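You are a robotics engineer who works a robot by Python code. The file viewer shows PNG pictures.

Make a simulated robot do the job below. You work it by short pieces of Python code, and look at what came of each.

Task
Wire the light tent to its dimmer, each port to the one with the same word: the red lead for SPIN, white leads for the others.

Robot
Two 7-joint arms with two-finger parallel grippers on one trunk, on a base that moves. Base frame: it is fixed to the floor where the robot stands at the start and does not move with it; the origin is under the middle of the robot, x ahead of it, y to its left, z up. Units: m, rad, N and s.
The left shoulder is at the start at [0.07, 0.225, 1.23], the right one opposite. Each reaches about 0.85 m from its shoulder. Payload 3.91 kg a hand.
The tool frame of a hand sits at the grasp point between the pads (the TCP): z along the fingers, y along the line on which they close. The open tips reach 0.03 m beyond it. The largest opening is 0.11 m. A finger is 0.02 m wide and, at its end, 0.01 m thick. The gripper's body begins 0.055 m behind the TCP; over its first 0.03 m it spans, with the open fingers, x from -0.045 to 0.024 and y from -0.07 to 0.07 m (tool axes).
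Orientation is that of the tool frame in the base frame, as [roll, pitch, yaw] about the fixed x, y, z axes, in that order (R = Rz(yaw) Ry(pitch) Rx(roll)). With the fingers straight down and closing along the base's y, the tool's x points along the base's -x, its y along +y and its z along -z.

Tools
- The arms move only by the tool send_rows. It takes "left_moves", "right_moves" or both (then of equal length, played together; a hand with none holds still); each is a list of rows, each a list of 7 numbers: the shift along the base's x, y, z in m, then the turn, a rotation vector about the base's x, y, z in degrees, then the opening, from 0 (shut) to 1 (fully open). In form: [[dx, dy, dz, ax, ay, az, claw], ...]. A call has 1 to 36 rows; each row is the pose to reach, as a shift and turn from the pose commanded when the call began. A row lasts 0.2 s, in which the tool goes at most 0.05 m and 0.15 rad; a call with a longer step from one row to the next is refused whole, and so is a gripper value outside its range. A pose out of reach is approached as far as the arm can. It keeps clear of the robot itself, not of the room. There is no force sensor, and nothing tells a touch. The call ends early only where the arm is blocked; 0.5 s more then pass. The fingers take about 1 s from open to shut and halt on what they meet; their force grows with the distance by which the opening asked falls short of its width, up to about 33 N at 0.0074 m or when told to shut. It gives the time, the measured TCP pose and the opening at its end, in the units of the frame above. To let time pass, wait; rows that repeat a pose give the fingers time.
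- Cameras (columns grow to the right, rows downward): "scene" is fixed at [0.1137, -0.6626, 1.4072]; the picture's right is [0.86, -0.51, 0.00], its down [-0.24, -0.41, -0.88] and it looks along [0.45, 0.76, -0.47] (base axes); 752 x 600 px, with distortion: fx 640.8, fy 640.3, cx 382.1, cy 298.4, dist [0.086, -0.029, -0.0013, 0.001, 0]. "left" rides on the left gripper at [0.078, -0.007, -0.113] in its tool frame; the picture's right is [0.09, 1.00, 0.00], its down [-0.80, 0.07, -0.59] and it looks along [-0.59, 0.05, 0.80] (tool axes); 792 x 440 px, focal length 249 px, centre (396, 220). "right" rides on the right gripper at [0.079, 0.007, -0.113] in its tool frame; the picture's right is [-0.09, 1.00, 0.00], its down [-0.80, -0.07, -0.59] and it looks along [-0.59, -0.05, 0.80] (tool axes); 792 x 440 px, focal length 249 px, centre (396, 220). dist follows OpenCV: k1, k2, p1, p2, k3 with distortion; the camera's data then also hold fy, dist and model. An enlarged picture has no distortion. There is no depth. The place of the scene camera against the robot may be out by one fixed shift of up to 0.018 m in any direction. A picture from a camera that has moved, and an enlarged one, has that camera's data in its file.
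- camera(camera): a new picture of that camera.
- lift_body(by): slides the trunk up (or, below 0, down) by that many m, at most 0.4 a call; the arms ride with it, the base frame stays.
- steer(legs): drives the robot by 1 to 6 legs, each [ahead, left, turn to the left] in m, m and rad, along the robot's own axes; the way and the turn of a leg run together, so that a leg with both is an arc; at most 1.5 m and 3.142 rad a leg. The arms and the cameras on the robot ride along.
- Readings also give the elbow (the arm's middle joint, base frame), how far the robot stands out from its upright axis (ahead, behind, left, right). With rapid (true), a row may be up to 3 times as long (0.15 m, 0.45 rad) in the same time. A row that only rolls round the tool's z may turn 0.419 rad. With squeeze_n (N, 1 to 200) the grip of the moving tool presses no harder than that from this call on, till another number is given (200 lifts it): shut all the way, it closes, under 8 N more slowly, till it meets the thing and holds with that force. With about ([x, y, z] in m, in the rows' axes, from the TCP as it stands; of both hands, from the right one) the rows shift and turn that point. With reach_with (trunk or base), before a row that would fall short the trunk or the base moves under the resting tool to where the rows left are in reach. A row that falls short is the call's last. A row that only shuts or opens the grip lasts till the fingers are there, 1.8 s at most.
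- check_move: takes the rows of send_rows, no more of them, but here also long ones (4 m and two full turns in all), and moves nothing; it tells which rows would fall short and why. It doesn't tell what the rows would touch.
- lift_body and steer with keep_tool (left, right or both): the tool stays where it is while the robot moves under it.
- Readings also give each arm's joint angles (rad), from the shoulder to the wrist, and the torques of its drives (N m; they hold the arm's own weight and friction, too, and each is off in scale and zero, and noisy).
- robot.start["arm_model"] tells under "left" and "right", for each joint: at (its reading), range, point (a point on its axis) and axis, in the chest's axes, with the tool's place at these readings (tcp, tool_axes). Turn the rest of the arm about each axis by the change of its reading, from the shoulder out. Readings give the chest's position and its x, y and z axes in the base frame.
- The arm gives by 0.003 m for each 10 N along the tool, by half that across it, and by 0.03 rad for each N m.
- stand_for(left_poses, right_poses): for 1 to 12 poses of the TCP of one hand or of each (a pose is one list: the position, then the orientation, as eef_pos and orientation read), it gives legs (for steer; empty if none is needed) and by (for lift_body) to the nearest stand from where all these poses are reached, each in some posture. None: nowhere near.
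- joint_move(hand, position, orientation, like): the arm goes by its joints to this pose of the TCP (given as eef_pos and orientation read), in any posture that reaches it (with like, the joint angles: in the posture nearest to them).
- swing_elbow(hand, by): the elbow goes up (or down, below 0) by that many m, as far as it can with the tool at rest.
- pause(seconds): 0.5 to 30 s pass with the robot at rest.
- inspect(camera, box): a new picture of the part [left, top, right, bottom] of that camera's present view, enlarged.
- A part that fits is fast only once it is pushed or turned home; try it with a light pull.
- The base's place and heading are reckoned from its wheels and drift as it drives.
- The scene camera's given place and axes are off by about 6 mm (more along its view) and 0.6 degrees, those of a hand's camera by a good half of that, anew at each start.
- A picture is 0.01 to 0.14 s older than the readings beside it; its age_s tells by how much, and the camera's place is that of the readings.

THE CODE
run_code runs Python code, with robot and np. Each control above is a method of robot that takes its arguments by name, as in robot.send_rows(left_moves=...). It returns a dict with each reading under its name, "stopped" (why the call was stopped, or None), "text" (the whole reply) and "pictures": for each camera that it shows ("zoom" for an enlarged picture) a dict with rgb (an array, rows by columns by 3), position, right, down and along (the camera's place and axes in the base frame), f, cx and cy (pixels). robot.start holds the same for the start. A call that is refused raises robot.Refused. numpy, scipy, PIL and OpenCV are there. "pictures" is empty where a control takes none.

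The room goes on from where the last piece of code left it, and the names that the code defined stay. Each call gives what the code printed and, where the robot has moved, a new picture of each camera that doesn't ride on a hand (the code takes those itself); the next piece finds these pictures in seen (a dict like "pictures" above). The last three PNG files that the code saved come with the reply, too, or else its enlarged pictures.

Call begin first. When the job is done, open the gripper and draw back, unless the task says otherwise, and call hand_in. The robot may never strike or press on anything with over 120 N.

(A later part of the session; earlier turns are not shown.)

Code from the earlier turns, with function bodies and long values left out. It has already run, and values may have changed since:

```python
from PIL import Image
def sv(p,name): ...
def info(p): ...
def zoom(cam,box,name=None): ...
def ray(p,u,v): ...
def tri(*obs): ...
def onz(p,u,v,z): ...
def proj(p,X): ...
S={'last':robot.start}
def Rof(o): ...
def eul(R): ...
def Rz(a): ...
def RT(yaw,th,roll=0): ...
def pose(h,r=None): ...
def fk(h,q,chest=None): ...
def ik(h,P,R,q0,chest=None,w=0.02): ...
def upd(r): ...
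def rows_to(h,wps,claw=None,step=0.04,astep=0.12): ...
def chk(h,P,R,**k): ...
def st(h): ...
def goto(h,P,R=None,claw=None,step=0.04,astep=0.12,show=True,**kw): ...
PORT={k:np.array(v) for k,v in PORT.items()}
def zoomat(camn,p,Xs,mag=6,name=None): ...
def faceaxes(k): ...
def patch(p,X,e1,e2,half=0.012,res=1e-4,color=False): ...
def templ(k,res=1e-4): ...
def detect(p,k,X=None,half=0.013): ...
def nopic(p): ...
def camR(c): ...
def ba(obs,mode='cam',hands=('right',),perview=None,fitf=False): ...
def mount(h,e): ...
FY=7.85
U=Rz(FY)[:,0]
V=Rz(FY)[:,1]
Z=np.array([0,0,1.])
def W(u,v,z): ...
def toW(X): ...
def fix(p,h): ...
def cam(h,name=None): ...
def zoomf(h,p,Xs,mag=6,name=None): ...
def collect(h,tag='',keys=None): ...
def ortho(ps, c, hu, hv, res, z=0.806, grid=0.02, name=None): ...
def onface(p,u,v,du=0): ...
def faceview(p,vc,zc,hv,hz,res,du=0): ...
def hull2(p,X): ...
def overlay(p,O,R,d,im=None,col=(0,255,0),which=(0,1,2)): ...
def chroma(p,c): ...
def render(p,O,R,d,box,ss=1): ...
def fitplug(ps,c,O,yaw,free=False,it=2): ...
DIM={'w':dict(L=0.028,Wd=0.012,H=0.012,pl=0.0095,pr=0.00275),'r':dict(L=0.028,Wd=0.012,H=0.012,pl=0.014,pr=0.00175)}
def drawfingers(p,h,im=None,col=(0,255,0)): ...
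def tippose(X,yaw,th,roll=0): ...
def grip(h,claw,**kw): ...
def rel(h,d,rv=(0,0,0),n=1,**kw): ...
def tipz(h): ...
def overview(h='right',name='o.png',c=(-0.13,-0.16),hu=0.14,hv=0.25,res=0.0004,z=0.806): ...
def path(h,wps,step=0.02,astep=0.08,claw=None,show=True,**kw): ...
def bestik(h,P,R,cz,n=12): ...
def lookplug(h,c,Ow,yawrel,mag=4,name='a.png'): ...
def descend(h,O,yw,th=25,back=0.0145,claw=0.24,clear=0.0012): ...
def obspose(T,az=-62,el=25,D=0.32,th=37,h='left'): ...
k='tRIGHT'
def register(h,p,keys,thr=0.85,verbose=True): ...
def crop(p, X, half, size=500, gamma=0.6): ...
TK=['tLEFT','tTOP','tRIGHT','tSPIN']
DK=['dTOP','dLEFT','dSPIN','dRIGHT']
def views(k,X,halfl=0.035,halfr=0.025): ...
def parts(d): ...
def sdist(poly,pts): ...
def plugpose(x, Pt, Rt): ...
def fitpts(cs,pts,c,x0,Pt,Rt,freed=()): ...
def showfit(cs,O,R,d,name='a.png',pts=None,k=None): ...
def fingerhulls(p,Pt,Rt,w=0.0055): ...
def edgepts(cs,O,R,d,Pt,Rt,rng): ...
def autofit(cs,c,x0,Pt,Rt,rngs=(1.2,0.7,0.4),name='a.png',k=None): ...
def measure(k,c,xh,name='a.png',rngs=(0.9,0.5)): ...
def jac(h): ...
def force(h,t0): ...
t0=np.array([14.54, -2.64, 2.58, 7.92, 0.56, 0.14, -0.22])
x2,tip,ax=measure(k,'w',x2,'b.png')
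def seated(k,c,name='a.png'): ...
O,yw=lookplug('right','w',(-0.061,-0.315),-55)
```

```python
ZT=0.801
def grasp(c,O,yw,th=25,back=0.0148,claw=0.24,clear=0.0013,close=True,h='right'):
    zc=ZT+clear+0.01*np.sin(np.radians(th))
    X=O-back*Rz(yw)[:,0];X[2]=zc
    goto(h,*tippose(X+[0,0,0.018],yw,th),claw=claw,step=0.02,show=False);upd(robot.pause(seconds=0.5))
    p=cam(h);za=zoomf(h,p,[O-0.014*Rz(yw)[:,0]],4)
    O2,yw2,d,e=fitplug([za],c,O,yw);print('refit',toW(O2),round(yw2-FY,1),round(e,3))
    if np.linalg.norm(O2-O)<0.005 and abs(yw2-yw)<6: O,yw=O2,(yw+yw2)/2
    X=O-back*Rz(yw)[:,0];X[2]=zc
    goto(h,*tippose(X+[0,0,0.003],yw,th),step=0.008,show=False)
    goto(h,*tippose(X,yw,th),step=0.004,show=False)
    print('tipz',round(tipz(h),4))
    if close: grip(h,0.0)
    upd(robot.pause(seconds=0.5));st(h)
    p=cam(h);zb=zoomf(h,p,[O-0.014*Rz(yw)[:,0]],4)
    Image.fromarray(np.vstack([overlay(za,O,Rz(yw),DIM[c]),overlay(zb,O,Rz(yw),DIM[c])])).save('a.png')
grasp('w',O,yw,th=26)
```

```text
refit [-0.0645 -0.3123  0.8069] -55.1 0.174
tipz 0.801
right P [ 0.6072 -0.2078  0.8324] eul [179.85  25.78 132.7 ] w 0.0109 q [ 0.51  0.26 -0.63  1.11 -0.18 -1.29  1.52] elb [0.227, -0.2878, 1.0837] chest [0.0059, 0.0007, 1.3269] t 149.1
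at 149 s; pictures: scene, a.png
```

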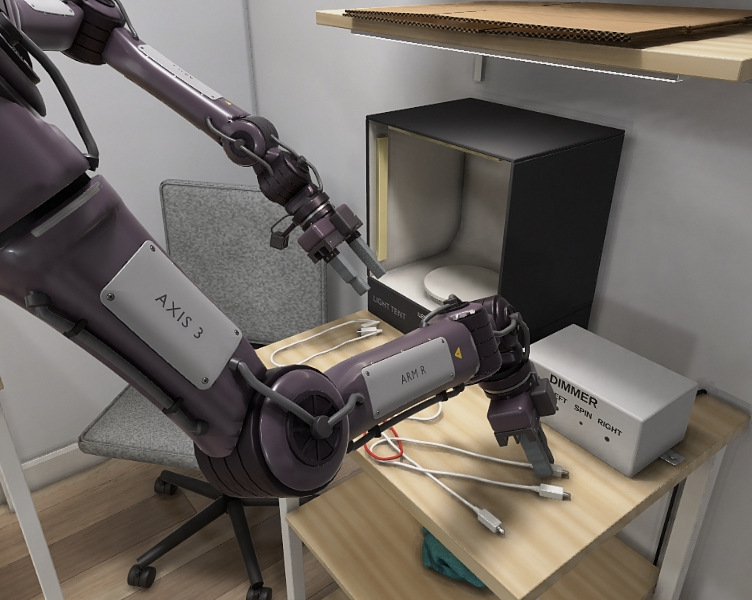

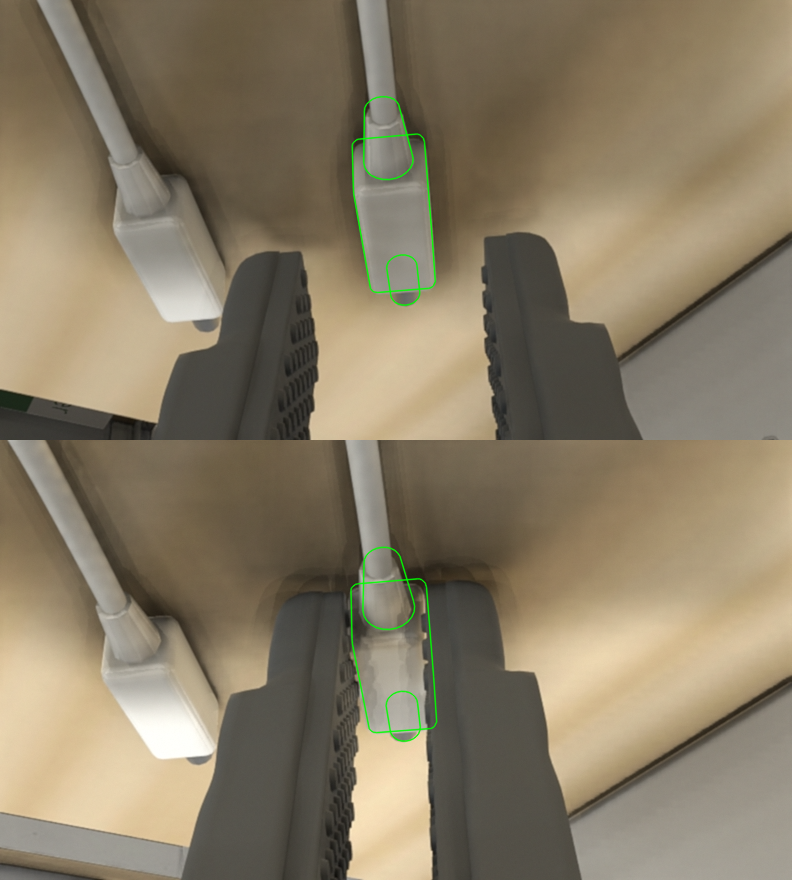

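```python
k='tTOP';pw=toW(PORT[k])
goto('left',*obspose(PORT[k]-0.02*U,th=45),claw=0.5,show=False)
P,R=pose('right')
path('right',[(P+[0,0,0.02]-0.005*U,R),tippose(W(-0.10,-0.23,0.88),FY-30,26),tippose(W(-0.085,-0.12,0.90),FY-5,26)],step=0.015)
path('right',[tippose(W(-0.06,pw[1],0.875),FY,26),tippose(W(-0.045,pw[1],0.842),FY,26)],step=0.015)
upd(robot.pause(seconds=0.5))
xh,tip,ax=measure(k,'w',np.array([16.3,-0.3,1,0,1,-0.5]),rngs=(2,1.2,0.7,0.4))
```

```text
right P [ 0.5673 -0.0418  0.9269] eul [-179.97   26.18 -177.39] w 0.0109 q [ 0.41  0.16 -0.58  1.51 -0.57 -1.34  1.11] elb [0.2063, -0.2604, 1.0625] chest [0.0055, 0.0035, 1.3286] t 153.7
right P [0.5932 0.0659 0.8687] eul [ 179.97   25.9  -172.23] w 0.0109 q [ 0.65 -0.04 -0.89  1.01 -0.36 -1.1   1.09] elb [0.259, -0.1965, 1.099] chest [0.0057, 0.0022, 1.329] t 156.5
left reg ['tLEFT', 'tTOP', 'tSPIN'] [ 0.73 -0.13 -0.26  1.21 -0.04  1.29] res 0.01
right reg ['dTOP', 'dLEFT', 'dSPIN', 'dRIGHT', 'tLEFT', 'tSPIN'] [ 1.94  0.48 -0.31  0.17 -0.32  0.24] res 0.02
inhand [18.9  -0.14 -0.15  0.2   1.13 -0.31] n 115 med res 0.085
tip-port mm (u,v,z) [-14.49  -1.34   1.47] axis yaw,pitch up [-0.47 -0.15]
tq [14.58, -4.17, 2.73, 8.08, 0.54, 0.13, -0.2]
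at 157 s; pictures: scene, a.png
```

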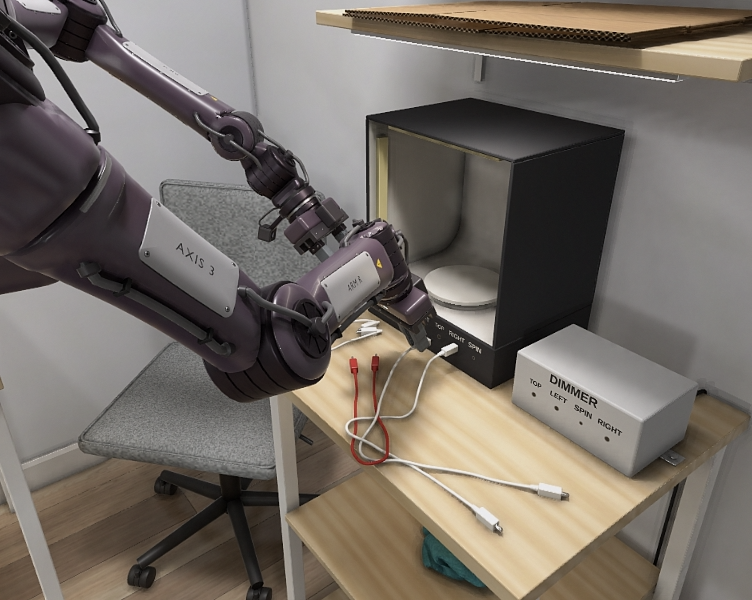

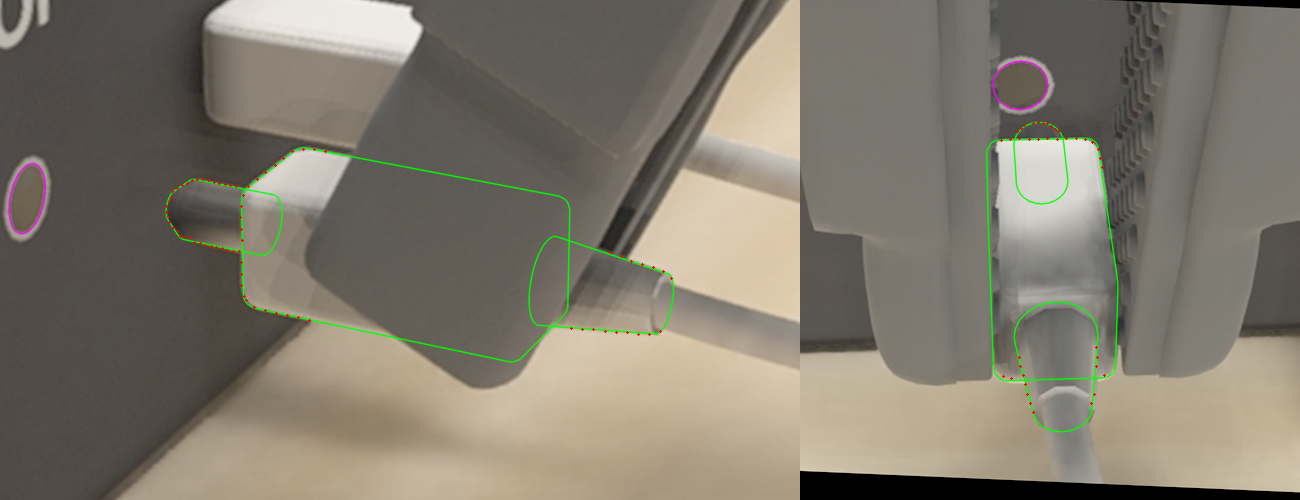

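```python
def align(k,c,xh,tip,tol=0.00035):
    for i,su in enumerate([-0.0035,-0.002,-0.0018,-0.0018,-0.0018]):
        d=PORT[k]+su*U-tip
        rel('right',d,n=max(2,int(np.linalg.norm(d)/0.005)+1));upd(robot.pause(seconds=0.5))
        xh,tip,ax=measure(k,c,xh,'b.png')
        e=toW(tip)-toW(PORT[k])
        if i>=1 and np.hypot(e[1],e[2])<tol: return xh,tip,True
    return xh,tip,np.hypot(e[1],e[2])<0.0006
def push(k,c,xh,tip):
    global T0
    T0=np.array(S['last']['right_joint torques']);x=xh;L=DIM[c]['pl'];last=None
    e=toW(tip)-toW(PORT[k])
    d=(0.004-e[0])*U-e[1]*V*0.7-e[2]*Z*0.7
    for i in range(9):
        r=rel('right',d,n=int(np.linalg.norm(d)/0.001)+1);upd(robot.pause(seconds=0.5))
        x,tip,ax=measure(k,c,x);F=force('right',T0);dep=toW(tip)[0]-toW(PORT[k])[0]
        print('  depth',round(dep*1000,2),'F',F)
        if r['stopped'] or np.linalg.norm(x[:3]-xh[:3])>2 or abs(x[4]-xh[4])>3: print('slip or stop');return x,False
        if dep<0.002 and F[0]>9: print('not entering');return x,False
        if dep>L-0.0007 and F[0]>14: return x,True
        if np.linalg.norm(F)>22: print('high force');return x,False
        d=(0.004 if dep<L-0.003 else 0.0025)*U
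    return x,False
def pulltest(k,c,x):
    F=force('right',T0)
    rel('right',-(F[0]/2.3+0.3)/1000*U,n=4);upd(robot.pause(seconds=0.5))
    for i in range(3):
        F=force('right',T0)
        if F[0]<-1.5: break
        rel('right',-min(2.0,(F[0]+2.3)/2.3)/1000*U,n=2);upd(robot.pause(seconds=0.5))
    x,tip,ax=measure(k,c,x,'b.png');F=force('right',T0);print('  pull F',F)
    return x
xh,tip,ok=align(k,'w',xh,tip)
if ok: x2,ok=push(k,'w',xh,tip)
print(ok)
if ok: x2=pulltest(k,'w',x2)
```

```text
left reg ['tLEFT', 'tTOP'] [ 0.69  0.12 -0.24  0.69 -0.12  1.1 ] res 0.01
right reg ['dTOP', 'dLEFT', 'dSPIN', 'dRIGHT', 'tLEFT', 'tSPIN'] [ 1.38 -0.94  0.35  0.38 -0.56 -0.57] res 0.02
inhand [18.85 -0.18 -0.14  0.03  1.08 -0.37] n 116 med res 0.068
tip-port mm (u,v,z) [-4.01 -0.71  1.14] axis yaw,pitch up [-0.53 -0.15]
tq [14.97, -3.87, 2.52, 7.88, 0.58, 0.2, -0.22]
left reg ['tLEFT'] [ 0.46  0.53 -0.11  0.36 -0.16  0.74] res 0.0
right reg ['dTOP', 'dLEFT', 'dSPIN', 'dRIGHT', 'tLEFT', 'tSPIN'] [ 0.47  0.23 -0.36  0.34  0.1  -0.47] res 0.02
inhand [18.76 -0.15 -0.08  0.14  1.   -0.21] n 114 med res 0.078
tip-port mm (u,v,z) [-2.36  0.1   0.1 ] axis yaw,pitch up [-0.36 -0.11]
tq [14.49, -4.0, 2.48, 7.93, 0.58, 0.18, -0.17]
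left reg ['tLEFT'] [ 0.29  0.47 -0.25  0.44  0.03  0.57] res 0.0
right reg ['dTOP', 'dLEFT', 'dSPIN', 'tLEFT', 'tSPIN'] [ 0.73 -0.9  -0.   -0.14 -0.23 -0.37] res 0.01
inhand [18.81 -0.21 -0.08  0.09  1.17 -0.44] n 107 med res 0.087
tip-port mm (u,v,z) [ 2.7  -0.19 -0.03] axis yaw,pitch up [-0.61 -0.26]
tq [15.41, -3.97, 2.85, 7.41, 0.9, 0.49, -0.21]
  depth 2.7 F [ 3.5  0.4 -1.8]
left reg ['tLEFT'] [ 0.48  0.32  0.19  0.03 -0.39  0.6 ] res 0.0
right reg ['dTOP', 'dLEFT', 'dSPIN', 'tLEFT', 'tSPIN'] [ 0.46 -1.84  0.45  1.23 -0.21 -0.14] res 0.01
inhand [18.74 -0.21  0.01 -0.05  1.27 -0.51] n 87 med res 0.085
tip-port mm (u,v,z) [ 4.75 -0.2   0.04] axis yaw,pitch up [-0.71 -0.46]
tq [16.79, -3.8, 2.9, 7.56, 1.26, 1.09, -0.23]
  depth 4.75 F [ 7.9  1.6 -3.7]
left reg ['tLEFT'] [ 0.47  0.29  0.21 -0.01 -0.41  0.57] res 0.0
right reg ['dTOP', 'dLEFT', 'dSPIN', 'tLEFT', 'tSPIN'] [ 0.49 -1.61 -0.37  1.42  0.29 -0.14] res 0.01
inhand [18.65  0.21  0.14  0.41  0.84  0.37] n 80 med res 0.089
tip-port mm (u,v,z) [9.38 0.36 0.23] axis yaw,pitch up [ 0.16 -0.07]
tq [16.9, -4.2, 2.7, 8.2, 1.27, 1.09, -0.27]
  depth 9.38 F [ 7.   1.7 -2.3]
left reg ['tLEFT'] [ 0.52  0.33  0.22  0.01 -0.43  0.64] res 0.0
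right reg ['dTOP', 'dLEFT', 'dSPIN', 'tLEFT', 'tSPIN'] [ 0.47 -1.66 -0.4   1.48  0.32 -0.29] res 0.02
inhand [18.61  0.3   0.18  0.31  0.72  0.68] n 81 med res 0.093
tip-port mm (u,v,z) [9.36 0.51 0.28] axis yaw,pitch up [ 0.59 -0.06]
tq [18.33, -3.03, 3.41, 7.71, 1.72, 1.31, -0.2]
  depth 9.36 F [10.9  1.1 -3.7]
left reg ['tLEFT'] [ 0.62  0.36  0.32 -0.05 -0.56  0.73] res 0.0
right reg ['dTOP', 'dLEFT', 'dSPIN', 'tLEFT', 'tSPIN'] [ 0.56 -1.62 -0.3   0.34  0.08  0.63] res 0.02
inhand [18.71  0.22  0.11  0.45  0.69  0.53] n 79 med res 0.097
tip-port mm (u,v,z) [9.48 0.41 0.15] axis yaw,pitch up [ 0.43 -0.43]
tq [20.78, -2.99, 4.07, 8.15, 2.51, 2.02, -0.23]
  depth 9.48 F [17.1  1.8 -4.8]
True
left reg ['tLEFT'] [-0.52 -0.19 -0.43  0.22  0.59 -0.54] res 0.0
right reg ['dTOP', 'dLEFT', 'dSPIN', 'tLEFT', 'tSPIN'] [ 0.52 -1.71 -0.37  1.38  0.28  0.68] res 0.01
inhand [18.72  0.05  0.08  0.31  0.84  0.27] n 81 med res 0.111
tip-port mm (u,v,z) [9.46 0.17 0.21] axis yaw,pitch up [0.13 0.4 ]
tq [13.0, -3.67, 1.58, 7.73, 0.04, -0.38, -0.19]
  pull F [-4.7 -0.8  1.1]
at 170 s; pictures: scene, a.png, b.png
```

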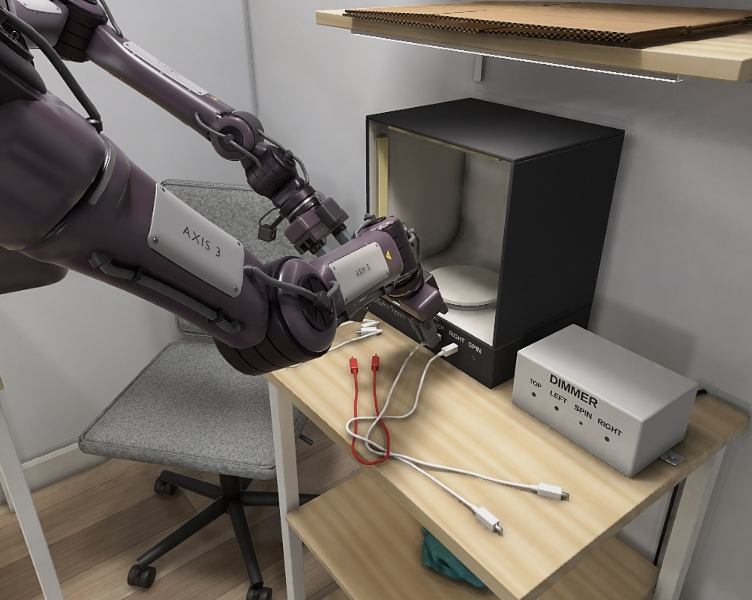

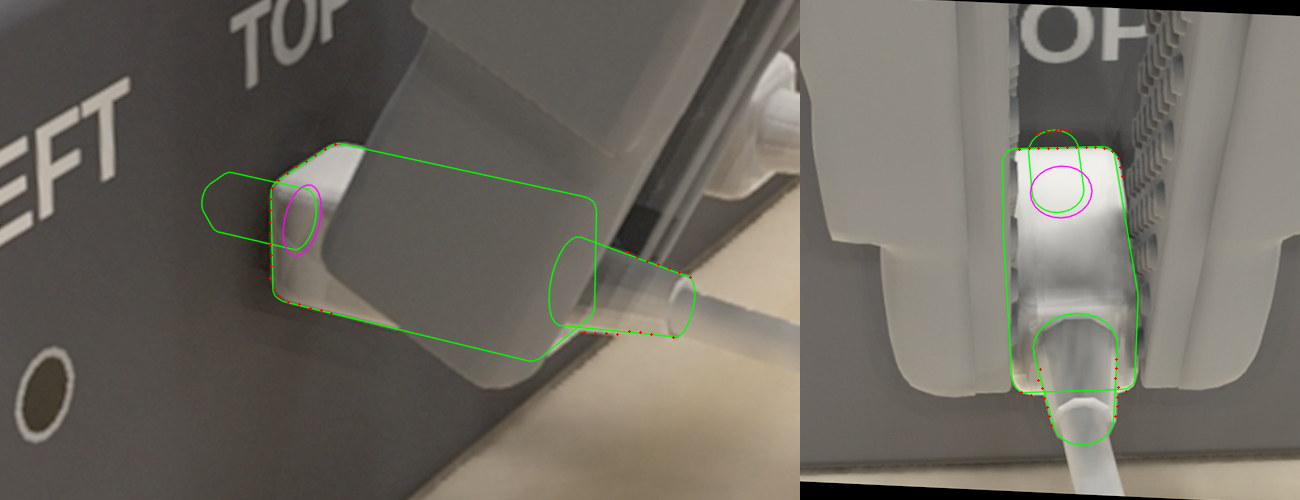

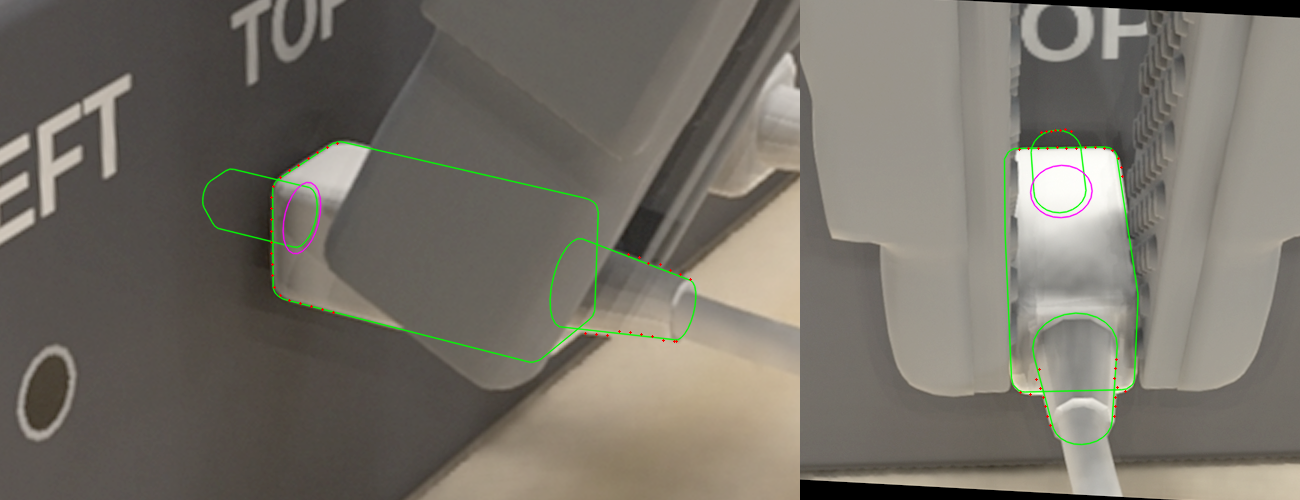

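```python
def release(k,c):
    F=force('right',T0)
    rel('right',(0.7-F[0])/2.6/1000*U,n=2)
    grip('right',0.2);upd(robot.pause(seconds=0.5));st('right')
    rel('right',0.03*Z-0.012*U,n=4)
    rel('right',0.03*Z-0.04*U,n=2)
    seated(k,c,'b.png')
release(k,'w')
goto('right',W(-0.17,-0.2,0.96),RT(FY,3),claw=1.0)
_=overview(c=(-0.14,-0.16),hu=0.15)
```

```text
right P [0.6194 0.0712 0.8653] eul [-179.97   25.9  -172.17] w 0.0215 q [ 0.72 -0.11 -0.87  0.85 -0.34 -1.03  1.05] elb [0.2756, -0.1777, 1.1134] chest [0.0055, 0.003, 1.3288] t 172.6
left reg ['tLEFT', 'tSPIN'] [ 0.26 -1.38  0.51  0.94 -0.24 -0.58] res 0.01
right P [ 0.5083 -0.1319  0.9578] eul [-179.97    2.92 -171.94] w 0.1099 q [ 1.5   0.54 -1.81  1.55 -1.25 -0.1   2.44] elb [0.3343, -0.3642, 1.3051] chest [0.0049, 0.0022, 1.3297] t 178.1
at 178 s; pictures: scene, b.png, r.png, o.png
```

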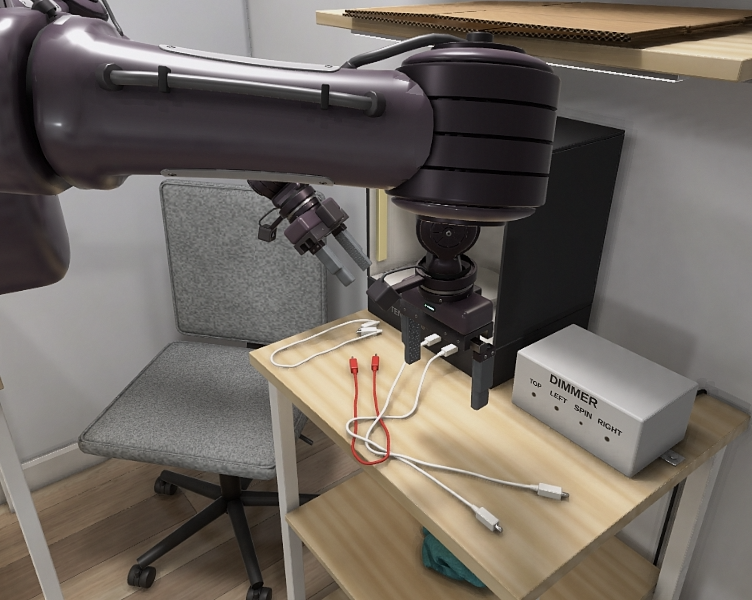

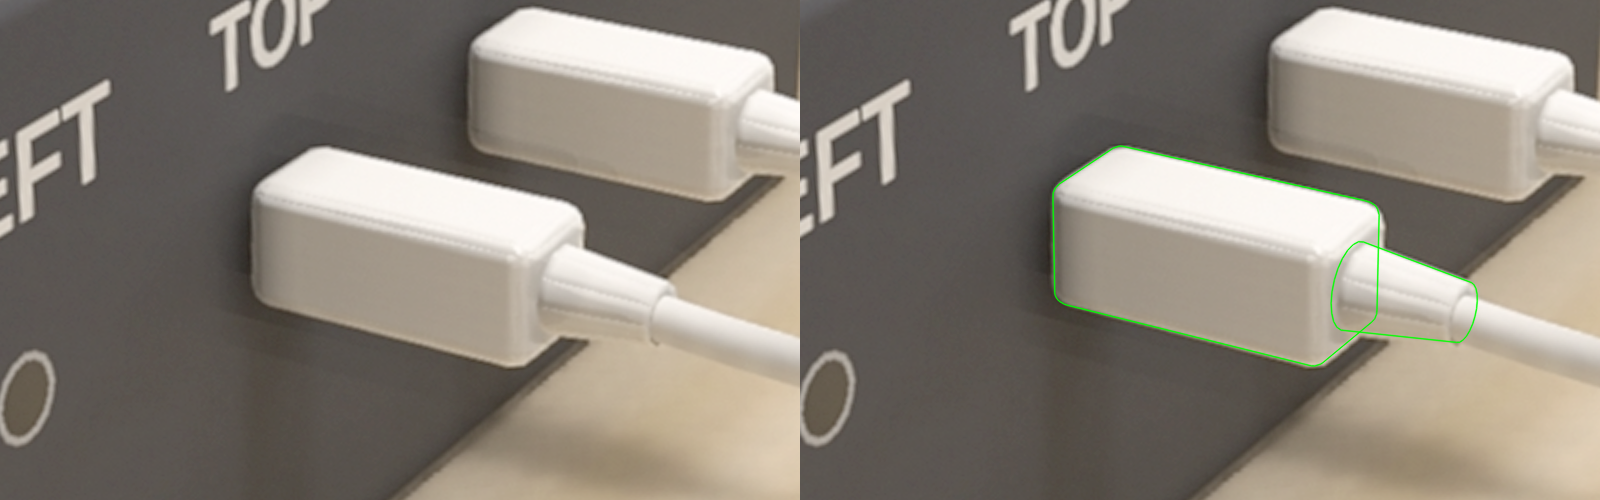

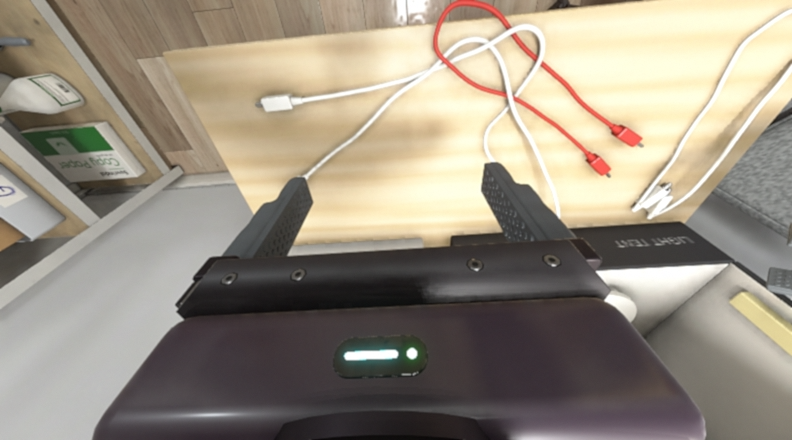

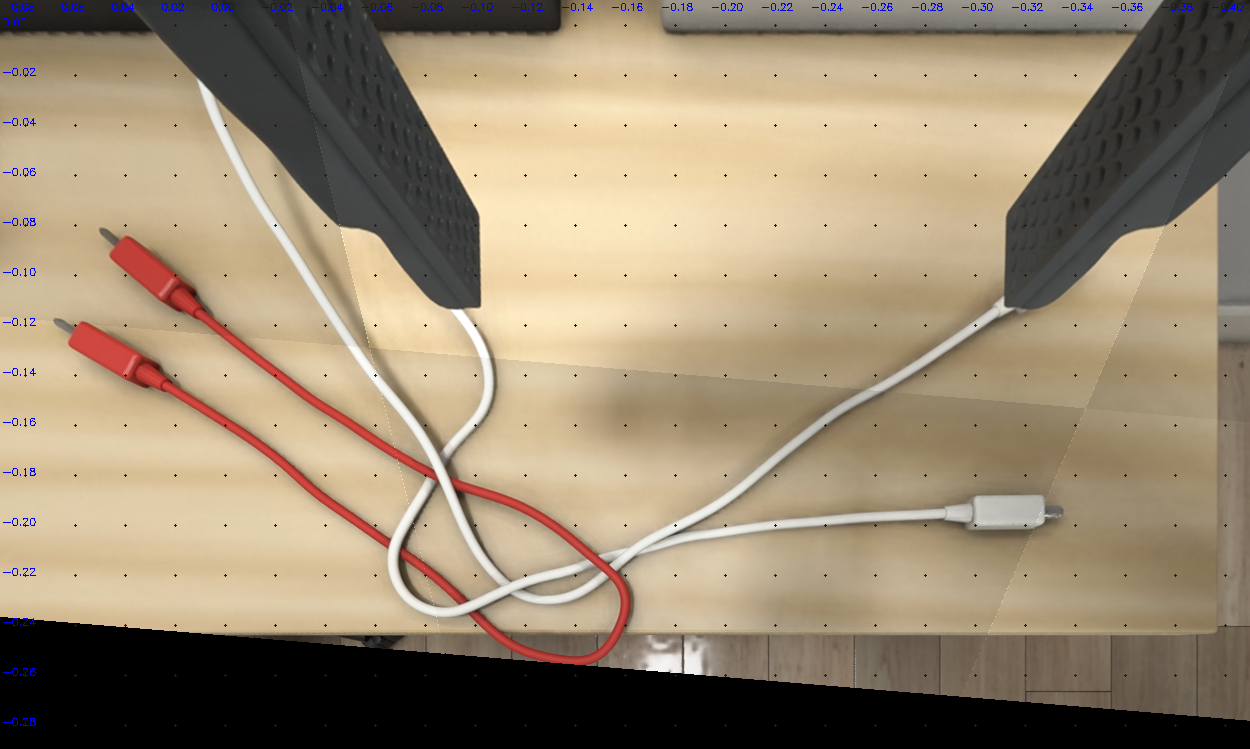

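```python
def elbowdown():
    goto('right',*tippose(W(-0.12,-0.27,0.875),FY,27),claw=0.25,show=False)
    for i in range(4):
        if S['last']['right_joint angles'][2]>-0.6: break
        upd(robot.swing_elbow(hand='right',by=-0.13))
    st('right')
elbowdown()
r=chk('right',*tippose(W(-0.115,-0.315,0.86),FY-53,24))
goto('right',*tippose(W(-0.115,-0.315,0.86),FY-53,24));upd(robot.pause(seconds=0.5))
O,yw=lookplug('right','w',(-0.094,-0.341),-53)
```

```text
right P [ 0.5517 -0.1972  0.9025] eul [ 179.62   26.76 -172.63] w 0.0276 q [ 0.09  0.13 -0.03  1.67 -0.55 -1.24  0.48] elb [0.1178, -0.2608, 1.0339] chest [0.005, 0.0018, 1.3291] t 183.4
every row is in reach
right P [ 0.5702 -0.2299  0.8877] eul [-179.68   24.18  135.16] w 0.0276 q [ 0.31  0.28 -0.46  1.46  0.17 -1.47  1.03] elb [0.1743, -0.2988, 1.0562] chest [0.0055, 0.0013, 1.3291] t 186.1
plug [-0.0959 -0.3397  0.8069] yawrel -55.5 err 0.172
at 187 s; pictures: scene, a.png
```

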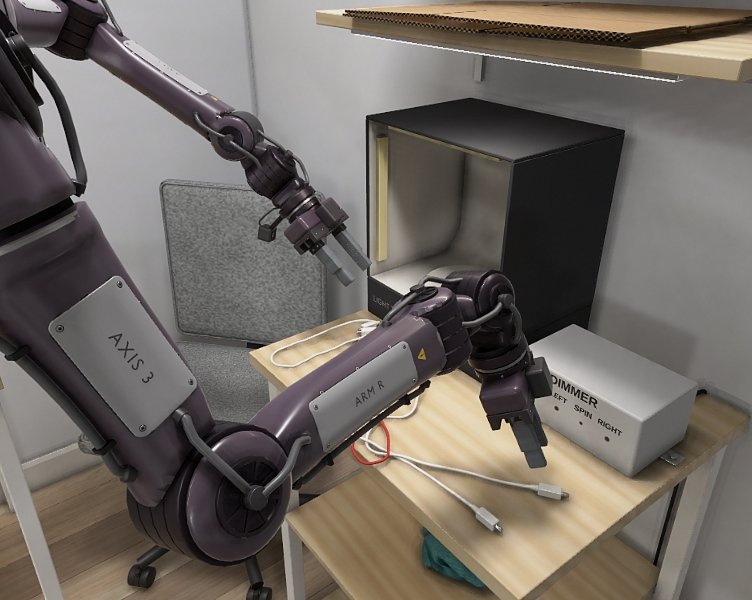

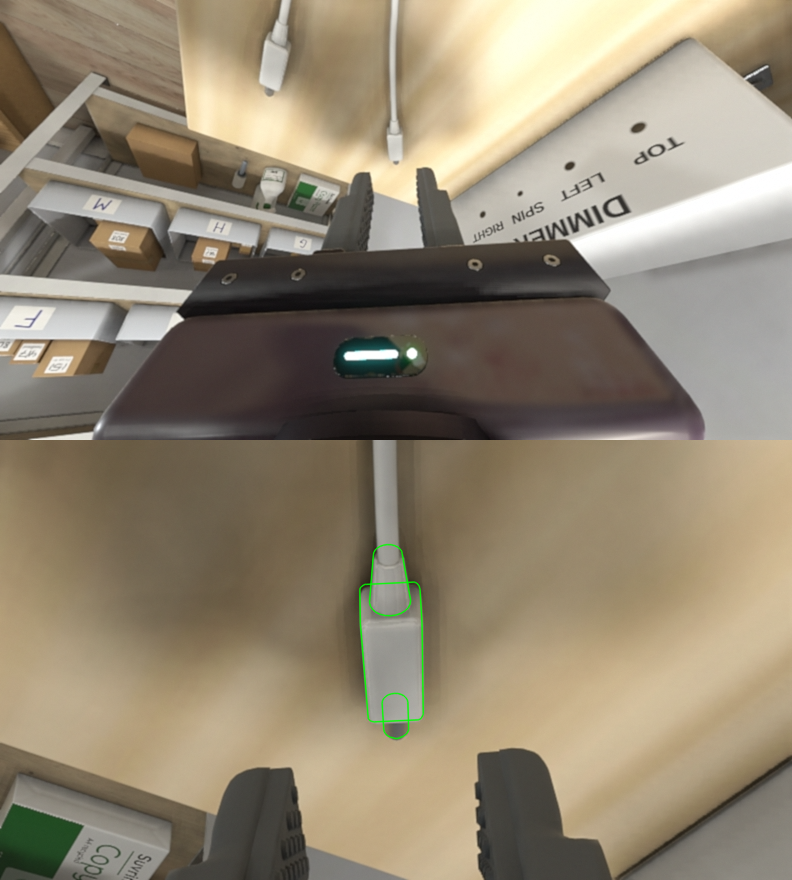

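```python
grasp('w',O,yw,th=25,back=0.0135,clear=0.0016)
k='dTOP';pw=toW(PORT[k])
P,R=pose('right')
path('right',[(P+[0,0,0.02],R),tippose(W(-0.07,-0.28,0.85),FY-25,25),tippose(W(-0.045,pw[1],0.842),FY,25)],step=0.015)
r=chk('left',*obspose(PORT[k]-0.02*U,th=45))
goto('left',*obspose(PORT[k]-0.02*U,th=45),claw=0.5,step=0.03)
upd(robot.pause(seconds=0.5))
xh,tip,ax=measure(k,'w',np.array([16,-0.3,0.3,0,0,-0.5]),'b.png',rngs=(2,1.2,0.7,0.4))
```

```text
refit [-0.0944 -0.3384  0.8069] -55.5 0.171
tipz 0.8025
right P [ 0.5829 -0.2403  0.8341] eul [179.91  24.81 131.95] w 0.011 q [ 0.34  0.24 -0.48  1.25  0.2  -1.31  1.07] elb [0.1831, -0.2858, 1.0579] chest [0.0061, 0.0011, 1.3285] t 190.5
right P [ 0.6207 -0.13    0.87  ] eul [ 179.97   25.15 -172.06] w 0.011 q [ 0.38  0.13 -0.32  1.27 -0.37 -1.13  0.55] elb [0.2002, -0.2564, 1.0581] chest [0.0063, 0.0014, 1.3285] t 194.1
every row is in reach
left P [0.5737 0.0016 0.9507] eul [-179.85   44.81  125.88] w 0.0553 q [ 1.4   0.56 -1.96  1.56 -0.3  -0.13  1.5 ] elb [0.3271, 0.3681, 1.2776] chest [0.0069, 0.0006, 1.3274] t 196.3
left reg ['dTOP', 'dLEFT', 'dSPIN'] [ 0.75  1.13  0.24  1.67 -0.39 -0.63] res 0.02
right reg ['dSPIN', 'dRIGHT', 'tLEFT', 'tSPIN'] [ 0.41  0.25 -0.06  0.08 -0.12  0.21] res 0.0
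inhand [16.05 -0.33 -0.42  0.05 -0.09 -0.7 ] n 117 med res 0.092
tip-port mm (u,v,z) [-19.88  -0.47   0.96] axis yaw,pitch up [-0.75  0.25]
tq [13.38, 0.29, 1.34, 8.64, 0.4, 0.29, -0.2]
at 197 s; pictures: scene, a.png, b.png
```

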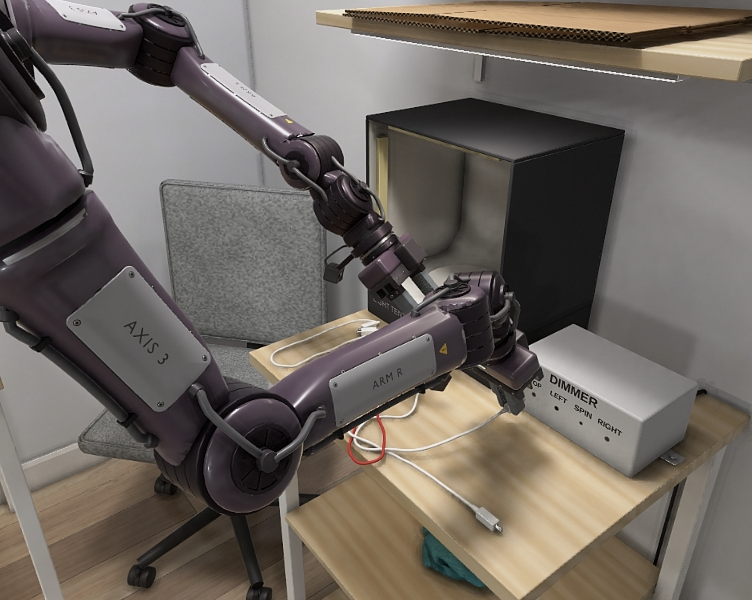

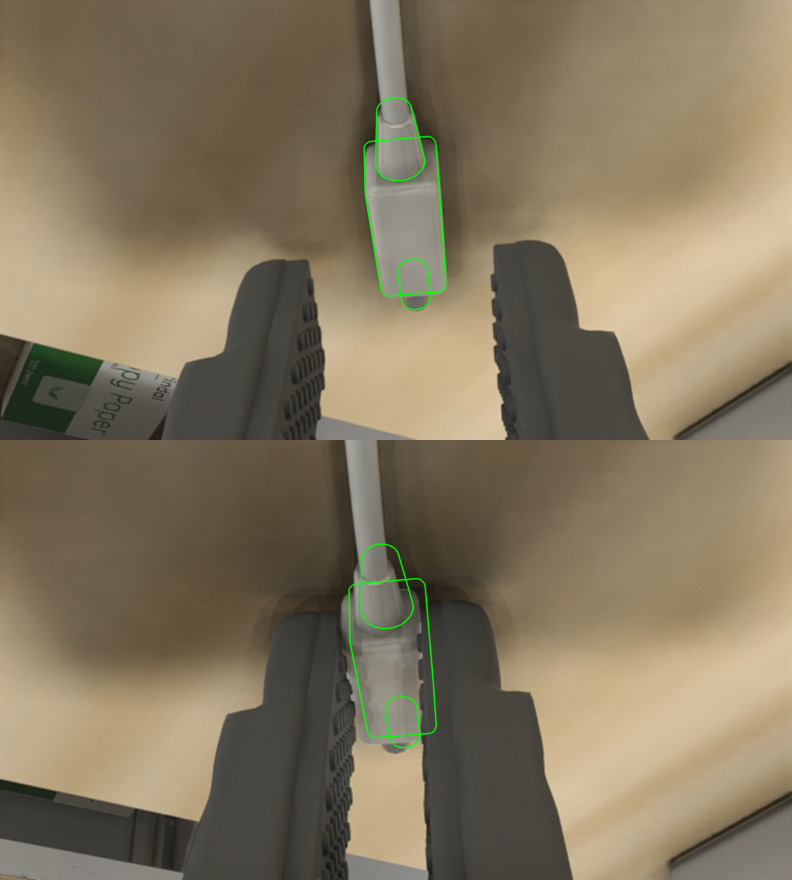

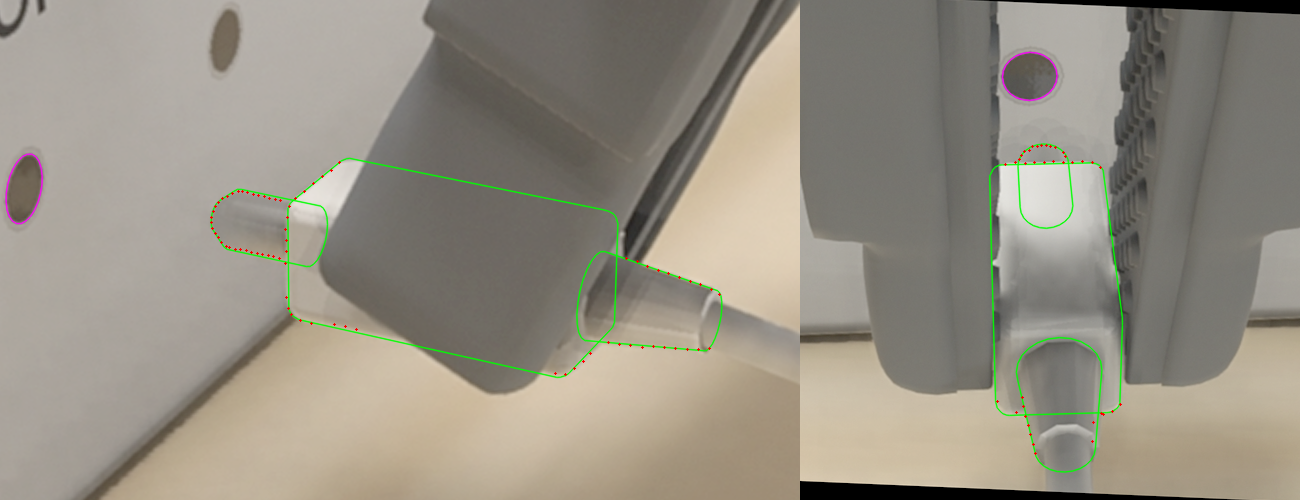

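```python
xh,tip,ok=align(k,'w',xh,tip)
if ok: x2,ok=push(k,'w',xh,tip)
print(ok)
if ok: x2=pulltest(k,'w',x2)
```

```text
left reg ['dTOP'] [ 0.65  0.64 -0.17  0.49 -0.21  1.07] res 0.0
right reg ['dLEFT', 'dSPIN', 'dRIGHT', 'tLEFT', 'tSPIN'] [-0.42 -0.64  0.17 -0.14  0.06  0.14] res 0.01
inhand [16.05 -0.27 -0.34  0.03 -0.19 -0.36] n 114 med res 0.108
tip-port mm (u,v,z) [-3.69  1.73  0.45] axis yaw,pitch up [-0.42  0.33]
tq [13.73, 0.17, 1.59, 8.62, 0.34, 0.27, -0.22]
left reg ['dTOP'] [ 0.63  0.65 -0.2   0.52 -0.18  1.06] res 0.0
right reg ['dLEFT', 'dSPIN', 'dRIGHT', 'tLEFT', 'tSPIN'] [ 0.19 -1.96  0.1  -0.01 -0.06 -0.05] res 0.05
inhand [16.02 -0.22 -0.29 -0.   -0.23 -0.26] n 112 med res 0.071
tip-port mm (u,v,z) [-1.7  -0.53  0.16] axis yaw,pitch up [-0.33  0.38]
tq [13.82, 0.75, 1.83, 9.12, 0.4, 0.28, -0.18]
left reg ['dTOP'] [ 0.65  0.66 -0.21  0.54 -0.18  1.09] res 0.0
right reg ['dLEFT', 'dSPIN', 'dRIGHT', 'tLEFT', 'tSPIN'] [ 0.19 -1.94  0.04 -0.14 -0.05 -0.11] res 0.06
inhand [16.05 -0.23 -0.31 -0.   -0.1  -0.36] n 112 med res 0.069
tip-port mm (u,v,z) [-1.9  -0.74  0.05] axis yaw,pitch up [-0.43  0.25]
tq [14.33, 0.38, 1.49, 8.82, 0.39, 0.29, -0.24]
left reg ['dTOP'] [ 0.66  0.66 -0.2   0.53 -0.19  1.09] res 0.0
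right reg ['dLEFT', 'dSPIN', 'dRIGHT', 'tLEFT', 'tSPIN'] [ 0.23 -2.04  0.04  0.07 -0.03  0.1 ] res 0.02
inhand [16.03 -0.23 -0.31  0.01 -0.26 -0.21] n 112 med res 0.07
tip-port mm (u,v,z) [-1.47 -0.    0.08] axis yaw,pitch up [-0.28  0.42]
tq [13.95, 0.46, 1.4, 8.75, 0.41, 0.31, -0.19]
left reg [] [0. 0. 0. 0. 0. 0.] res None
right reg ['dLEFT', 'dSPIN', 'dRIGHT', 'tLEFT', 'tSPIN'] [ 0.14 -0.03 -0.63  0.36  0.37  0.28] res 0.01
inhand [14.77 -0.07  0.51  0.11 -0.    0.01] n 97 med res 0.11
tip-port mm (u,v,z) [1.07 0.27 0.8 ] axis yaw,pitch up [-0.2   0.08]
tq [15.19, -0.76, 0.93, 8.91, 0.3, 0.91, -0.31]
  depth 1.07 F [ 2.8  1.8 -1. ]
left reg [] [0. 0. 0. 0. 0. 0.] res None
right reg ['dLEFT', 'dSPIN', 'dRIGHT', 'tLEFT', 'tSPIN'] [-0.17 -0.95 -0.24  0.89  0.38  0.21] res 0.01
inhand [15.14 -0.06  0.37  0.26 -0.64  0.07] n 96 med res 0.094
tip-port mm (u,v,z) [3.75 0.25 0.8 ] axis yaw,pitch up [0.   0.32]
tq [17.38, -0.81, 1.39, 9.6, 0.81, 1.57, -0.3]
  depth 3.75 F [ 7.4  1.2 -1.2]
left reg [] [0. 0. 0. 0. 0. 0.] res None
right reg ['dLEFT', 'dSPIN', 'dRIGHT', 'tLEFT', 'tSPIN'] [-0.42 -1.34  0.39  1.53  0.19  1.23] res 0.01
inhand [15.1  -0.04  0.35  0.27 -0.39  0.04] n 78 med res 0.11
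tip-port mm (u,v,z) [7.99 0.23 0.72] axis yaw,pitch up [-0.06  0.26]
tq [16.29, -0.32, 1.56, 9.08, 0.63, 1.45, -0.26]
  depth 7.99 F [ 6.9  1.3 -2.4]
left reg [] [0. 0. 0. 0. 0. 0.] res None
right reg ['dLEFT', 'dSPIN', 'dRIGHT', 'tLEFT', 'tSPIN'] [-0.34 -0.03  0.13  0.15  0.08  0.26] res 0.01
inhand [15.31 -0.1   0.21  0.13 -0.37 -0.07] n 78 med res 0.104
tip-port mm (u,v,z) [8.79 0.15 0.55] axis yaw,pitch up [-0.02  0.01]
tq [18.5, -0.68, 1.94, 9.91, 1.02, 1.85, -0.22]
  depth 8.79 F [ 9.3  0.8 -1.1]
left reg [] [0. 0. 0. 0. 0. 0.] res None
right reg ['dLEFT', 'dSPIN', 'dRIGHT', 'tLEFT', 'tSPIN'] [-0.34 -0.12  0.19  0.05  0.03  0.57] res 0.01
inhand [15.87 -0.08 -0.15  0.05 -0.51  0.11] n 63 med res 0.106
tip-port mm (u,v,z) [9.36 0.19 0.17] axis yaw,pitch up [ 0.15 -0.03]
tq [19.55, -0.96, 1.98, 9.72, 1.34, 2.66, -0.25]
  depth 9.36 F [15.3  1.2 -4.4]
True
left reg [] [0. 0. 0. 0. 0. 0.] res None
right reg ['dLEFT', 'dSPIN', 'dRIGHT', 'tLEFT', 'tSPIN'] [-0.33  0.1   0.17  0.04  0.03 -0.81] res 0.01
inhand [15.26 -0.06  0.28  0.2  -0.4   0.01] n 77 med res 0.095
tip-port mm (u,v,z) [8.73 0.16 0.66] axis yaw,pitch up [-0.12  0.61]
tq [13.6, -0.56, 0.74, 8.91, 0.03, 0.3, -0.24]
  pull F [-1.6  1.7  0.6]
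at 213 s; pictures: scene, a.png, b.png
```

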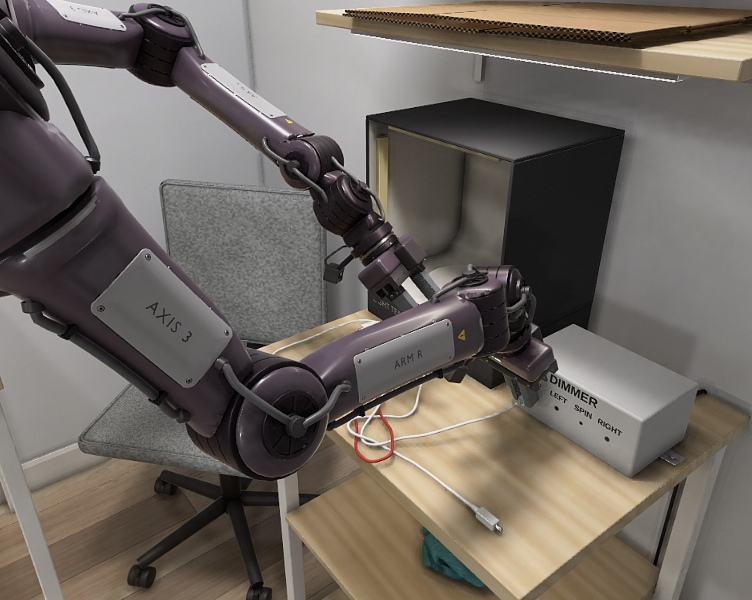

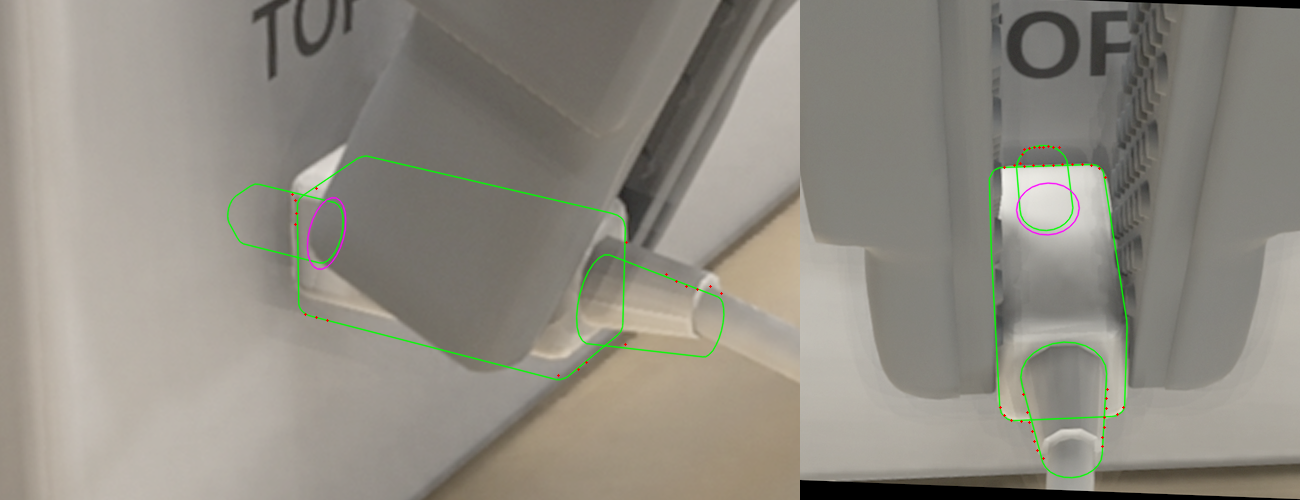

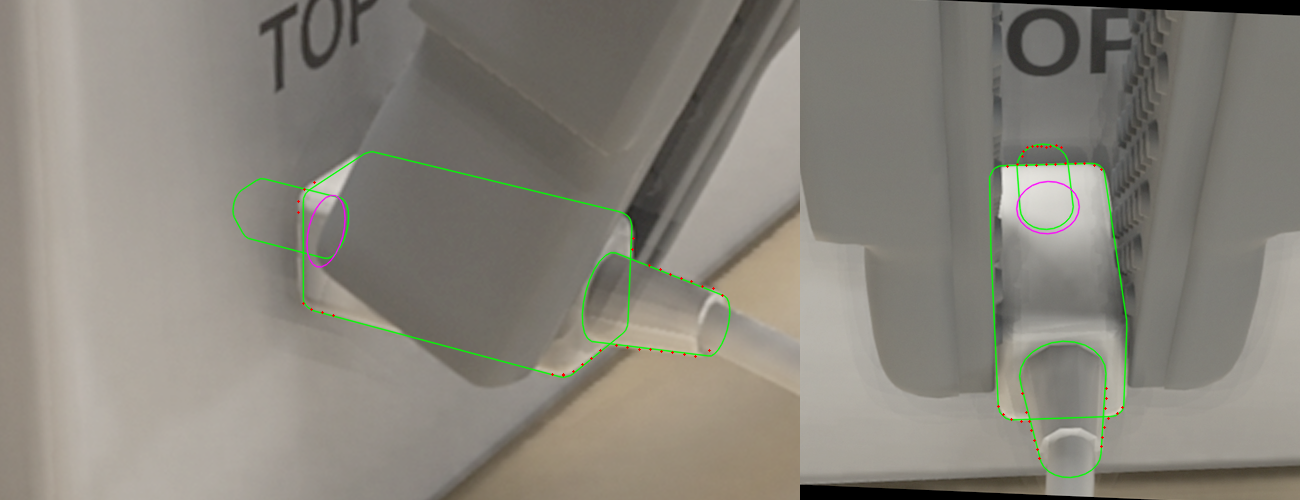

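```python
release(k,'w')
LASTREG={}
_register=register
def register(h,p,keys,thr=0.85,verbose=True):
    import io,contextlib
    buf=io.StringIO()
    with contextlib.redirect_stdout(buf): app=_register(h,p,keys,thr,True)
    txt=buf.getvalue()
    if 'res None' in txt and h in LASTREG and np.linalg.norm(LASTREG[h][0]-p['position'])<0.004:
        if verbose: print(h,'reg kept')
        return LASTREG[h][1]
    if verbose: print(txt,end='')
    if 'res None' not in txt: LASTREG[h]=(np.array(p['position']),app)
    return app
```

```text
right P [ 0.6496 -0.1263  0.8668] eul [-179.98   25.21 -172.12] w 0.0218 q [ 0.49  0.11 -0.35  1.12 -0.37 -1.08  0.56] elb [0.2272, -0.2496, 1.0754] chest [0.0064, 0.0008, 1.3267] t 215.2
left reg ['dLEFT', 'dSPIN', 'dRIGHT'] [ 0.11  0.22 -0.36  0.38  0.2   0.37] res 0.04
at 217 s; pictures: scene, b.png
```

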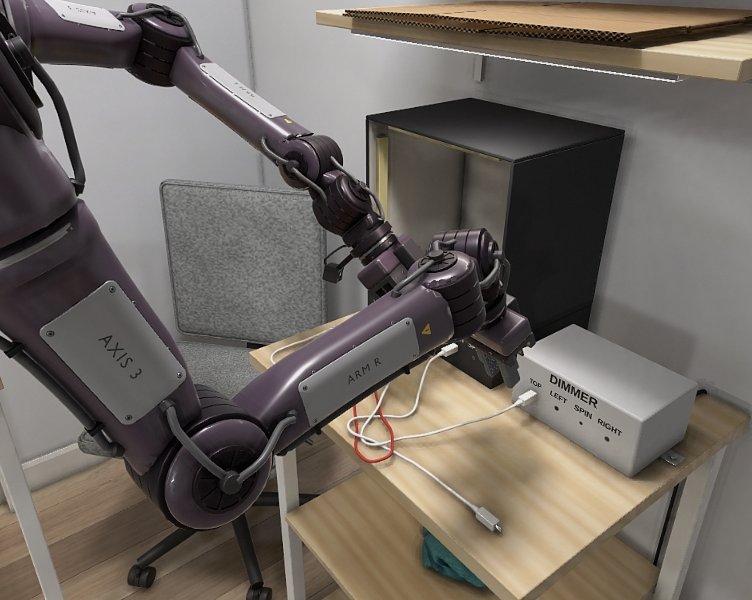

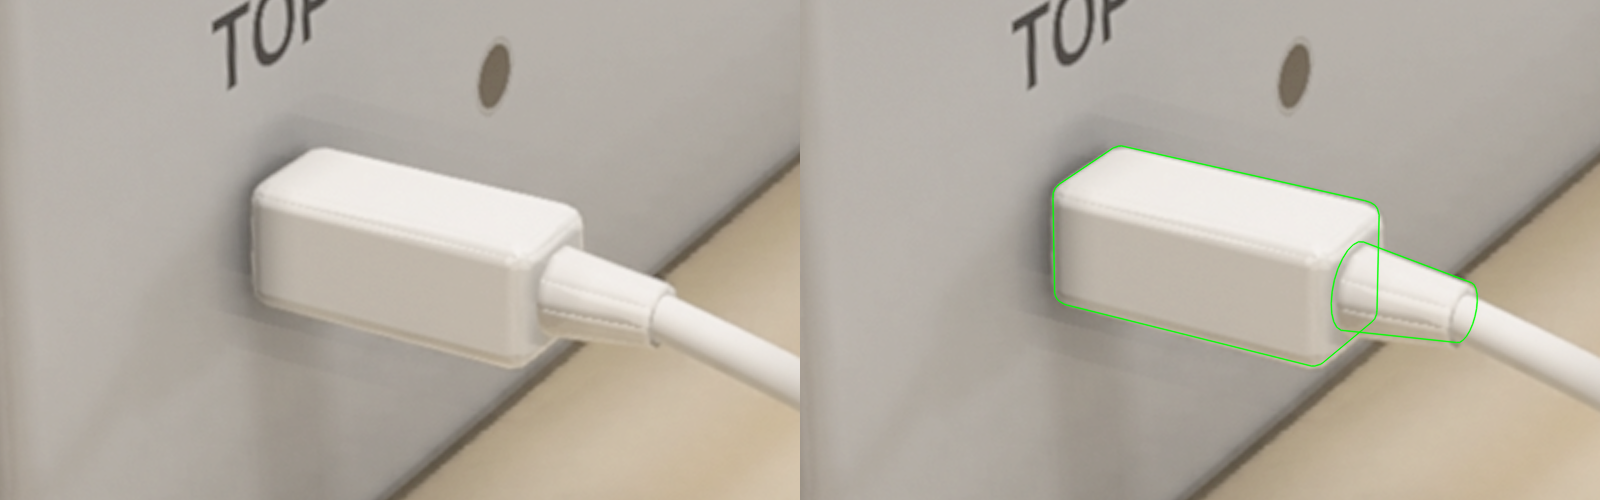

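```python
goto('left',*obspose(PORT['tRIGHT']-0.03*U+0.02*Z,th=45),show=False)
wp=[tippose(W(-0.13,-0.27,0.89),FY-30,25),tippose(W(-0.195,-0.30,0.86),FY-88,22)]
r=robot.check_move(right_moves=rows_to('right',wp,0.25,0.03,0.1));print(r['text'])
path('right',wp,step=0.03,astep=0.1,claw=0.25);upd(robot.pause(seconds=0.5))
O,yw=lookplug('right','w',(-0.195,-0.326),-89)
```

```text
every row is in reach
right P [ 0.4945 -0.2239  0.8868] eul [179.79  22.23  99.69] w 0.0278 q [ 0.25  0.34 -0.57  1.58  0.28 -1.76  1.62] elb [0.1581, -0.3151, 1.0565] chest [0.0048, 0.0006, 1.3306] t 222.8
plug [-0.1959 -0.3235  0.8069] yawrel -89.2 err 0.167
at 223 s; pictures: scene, a.png
```

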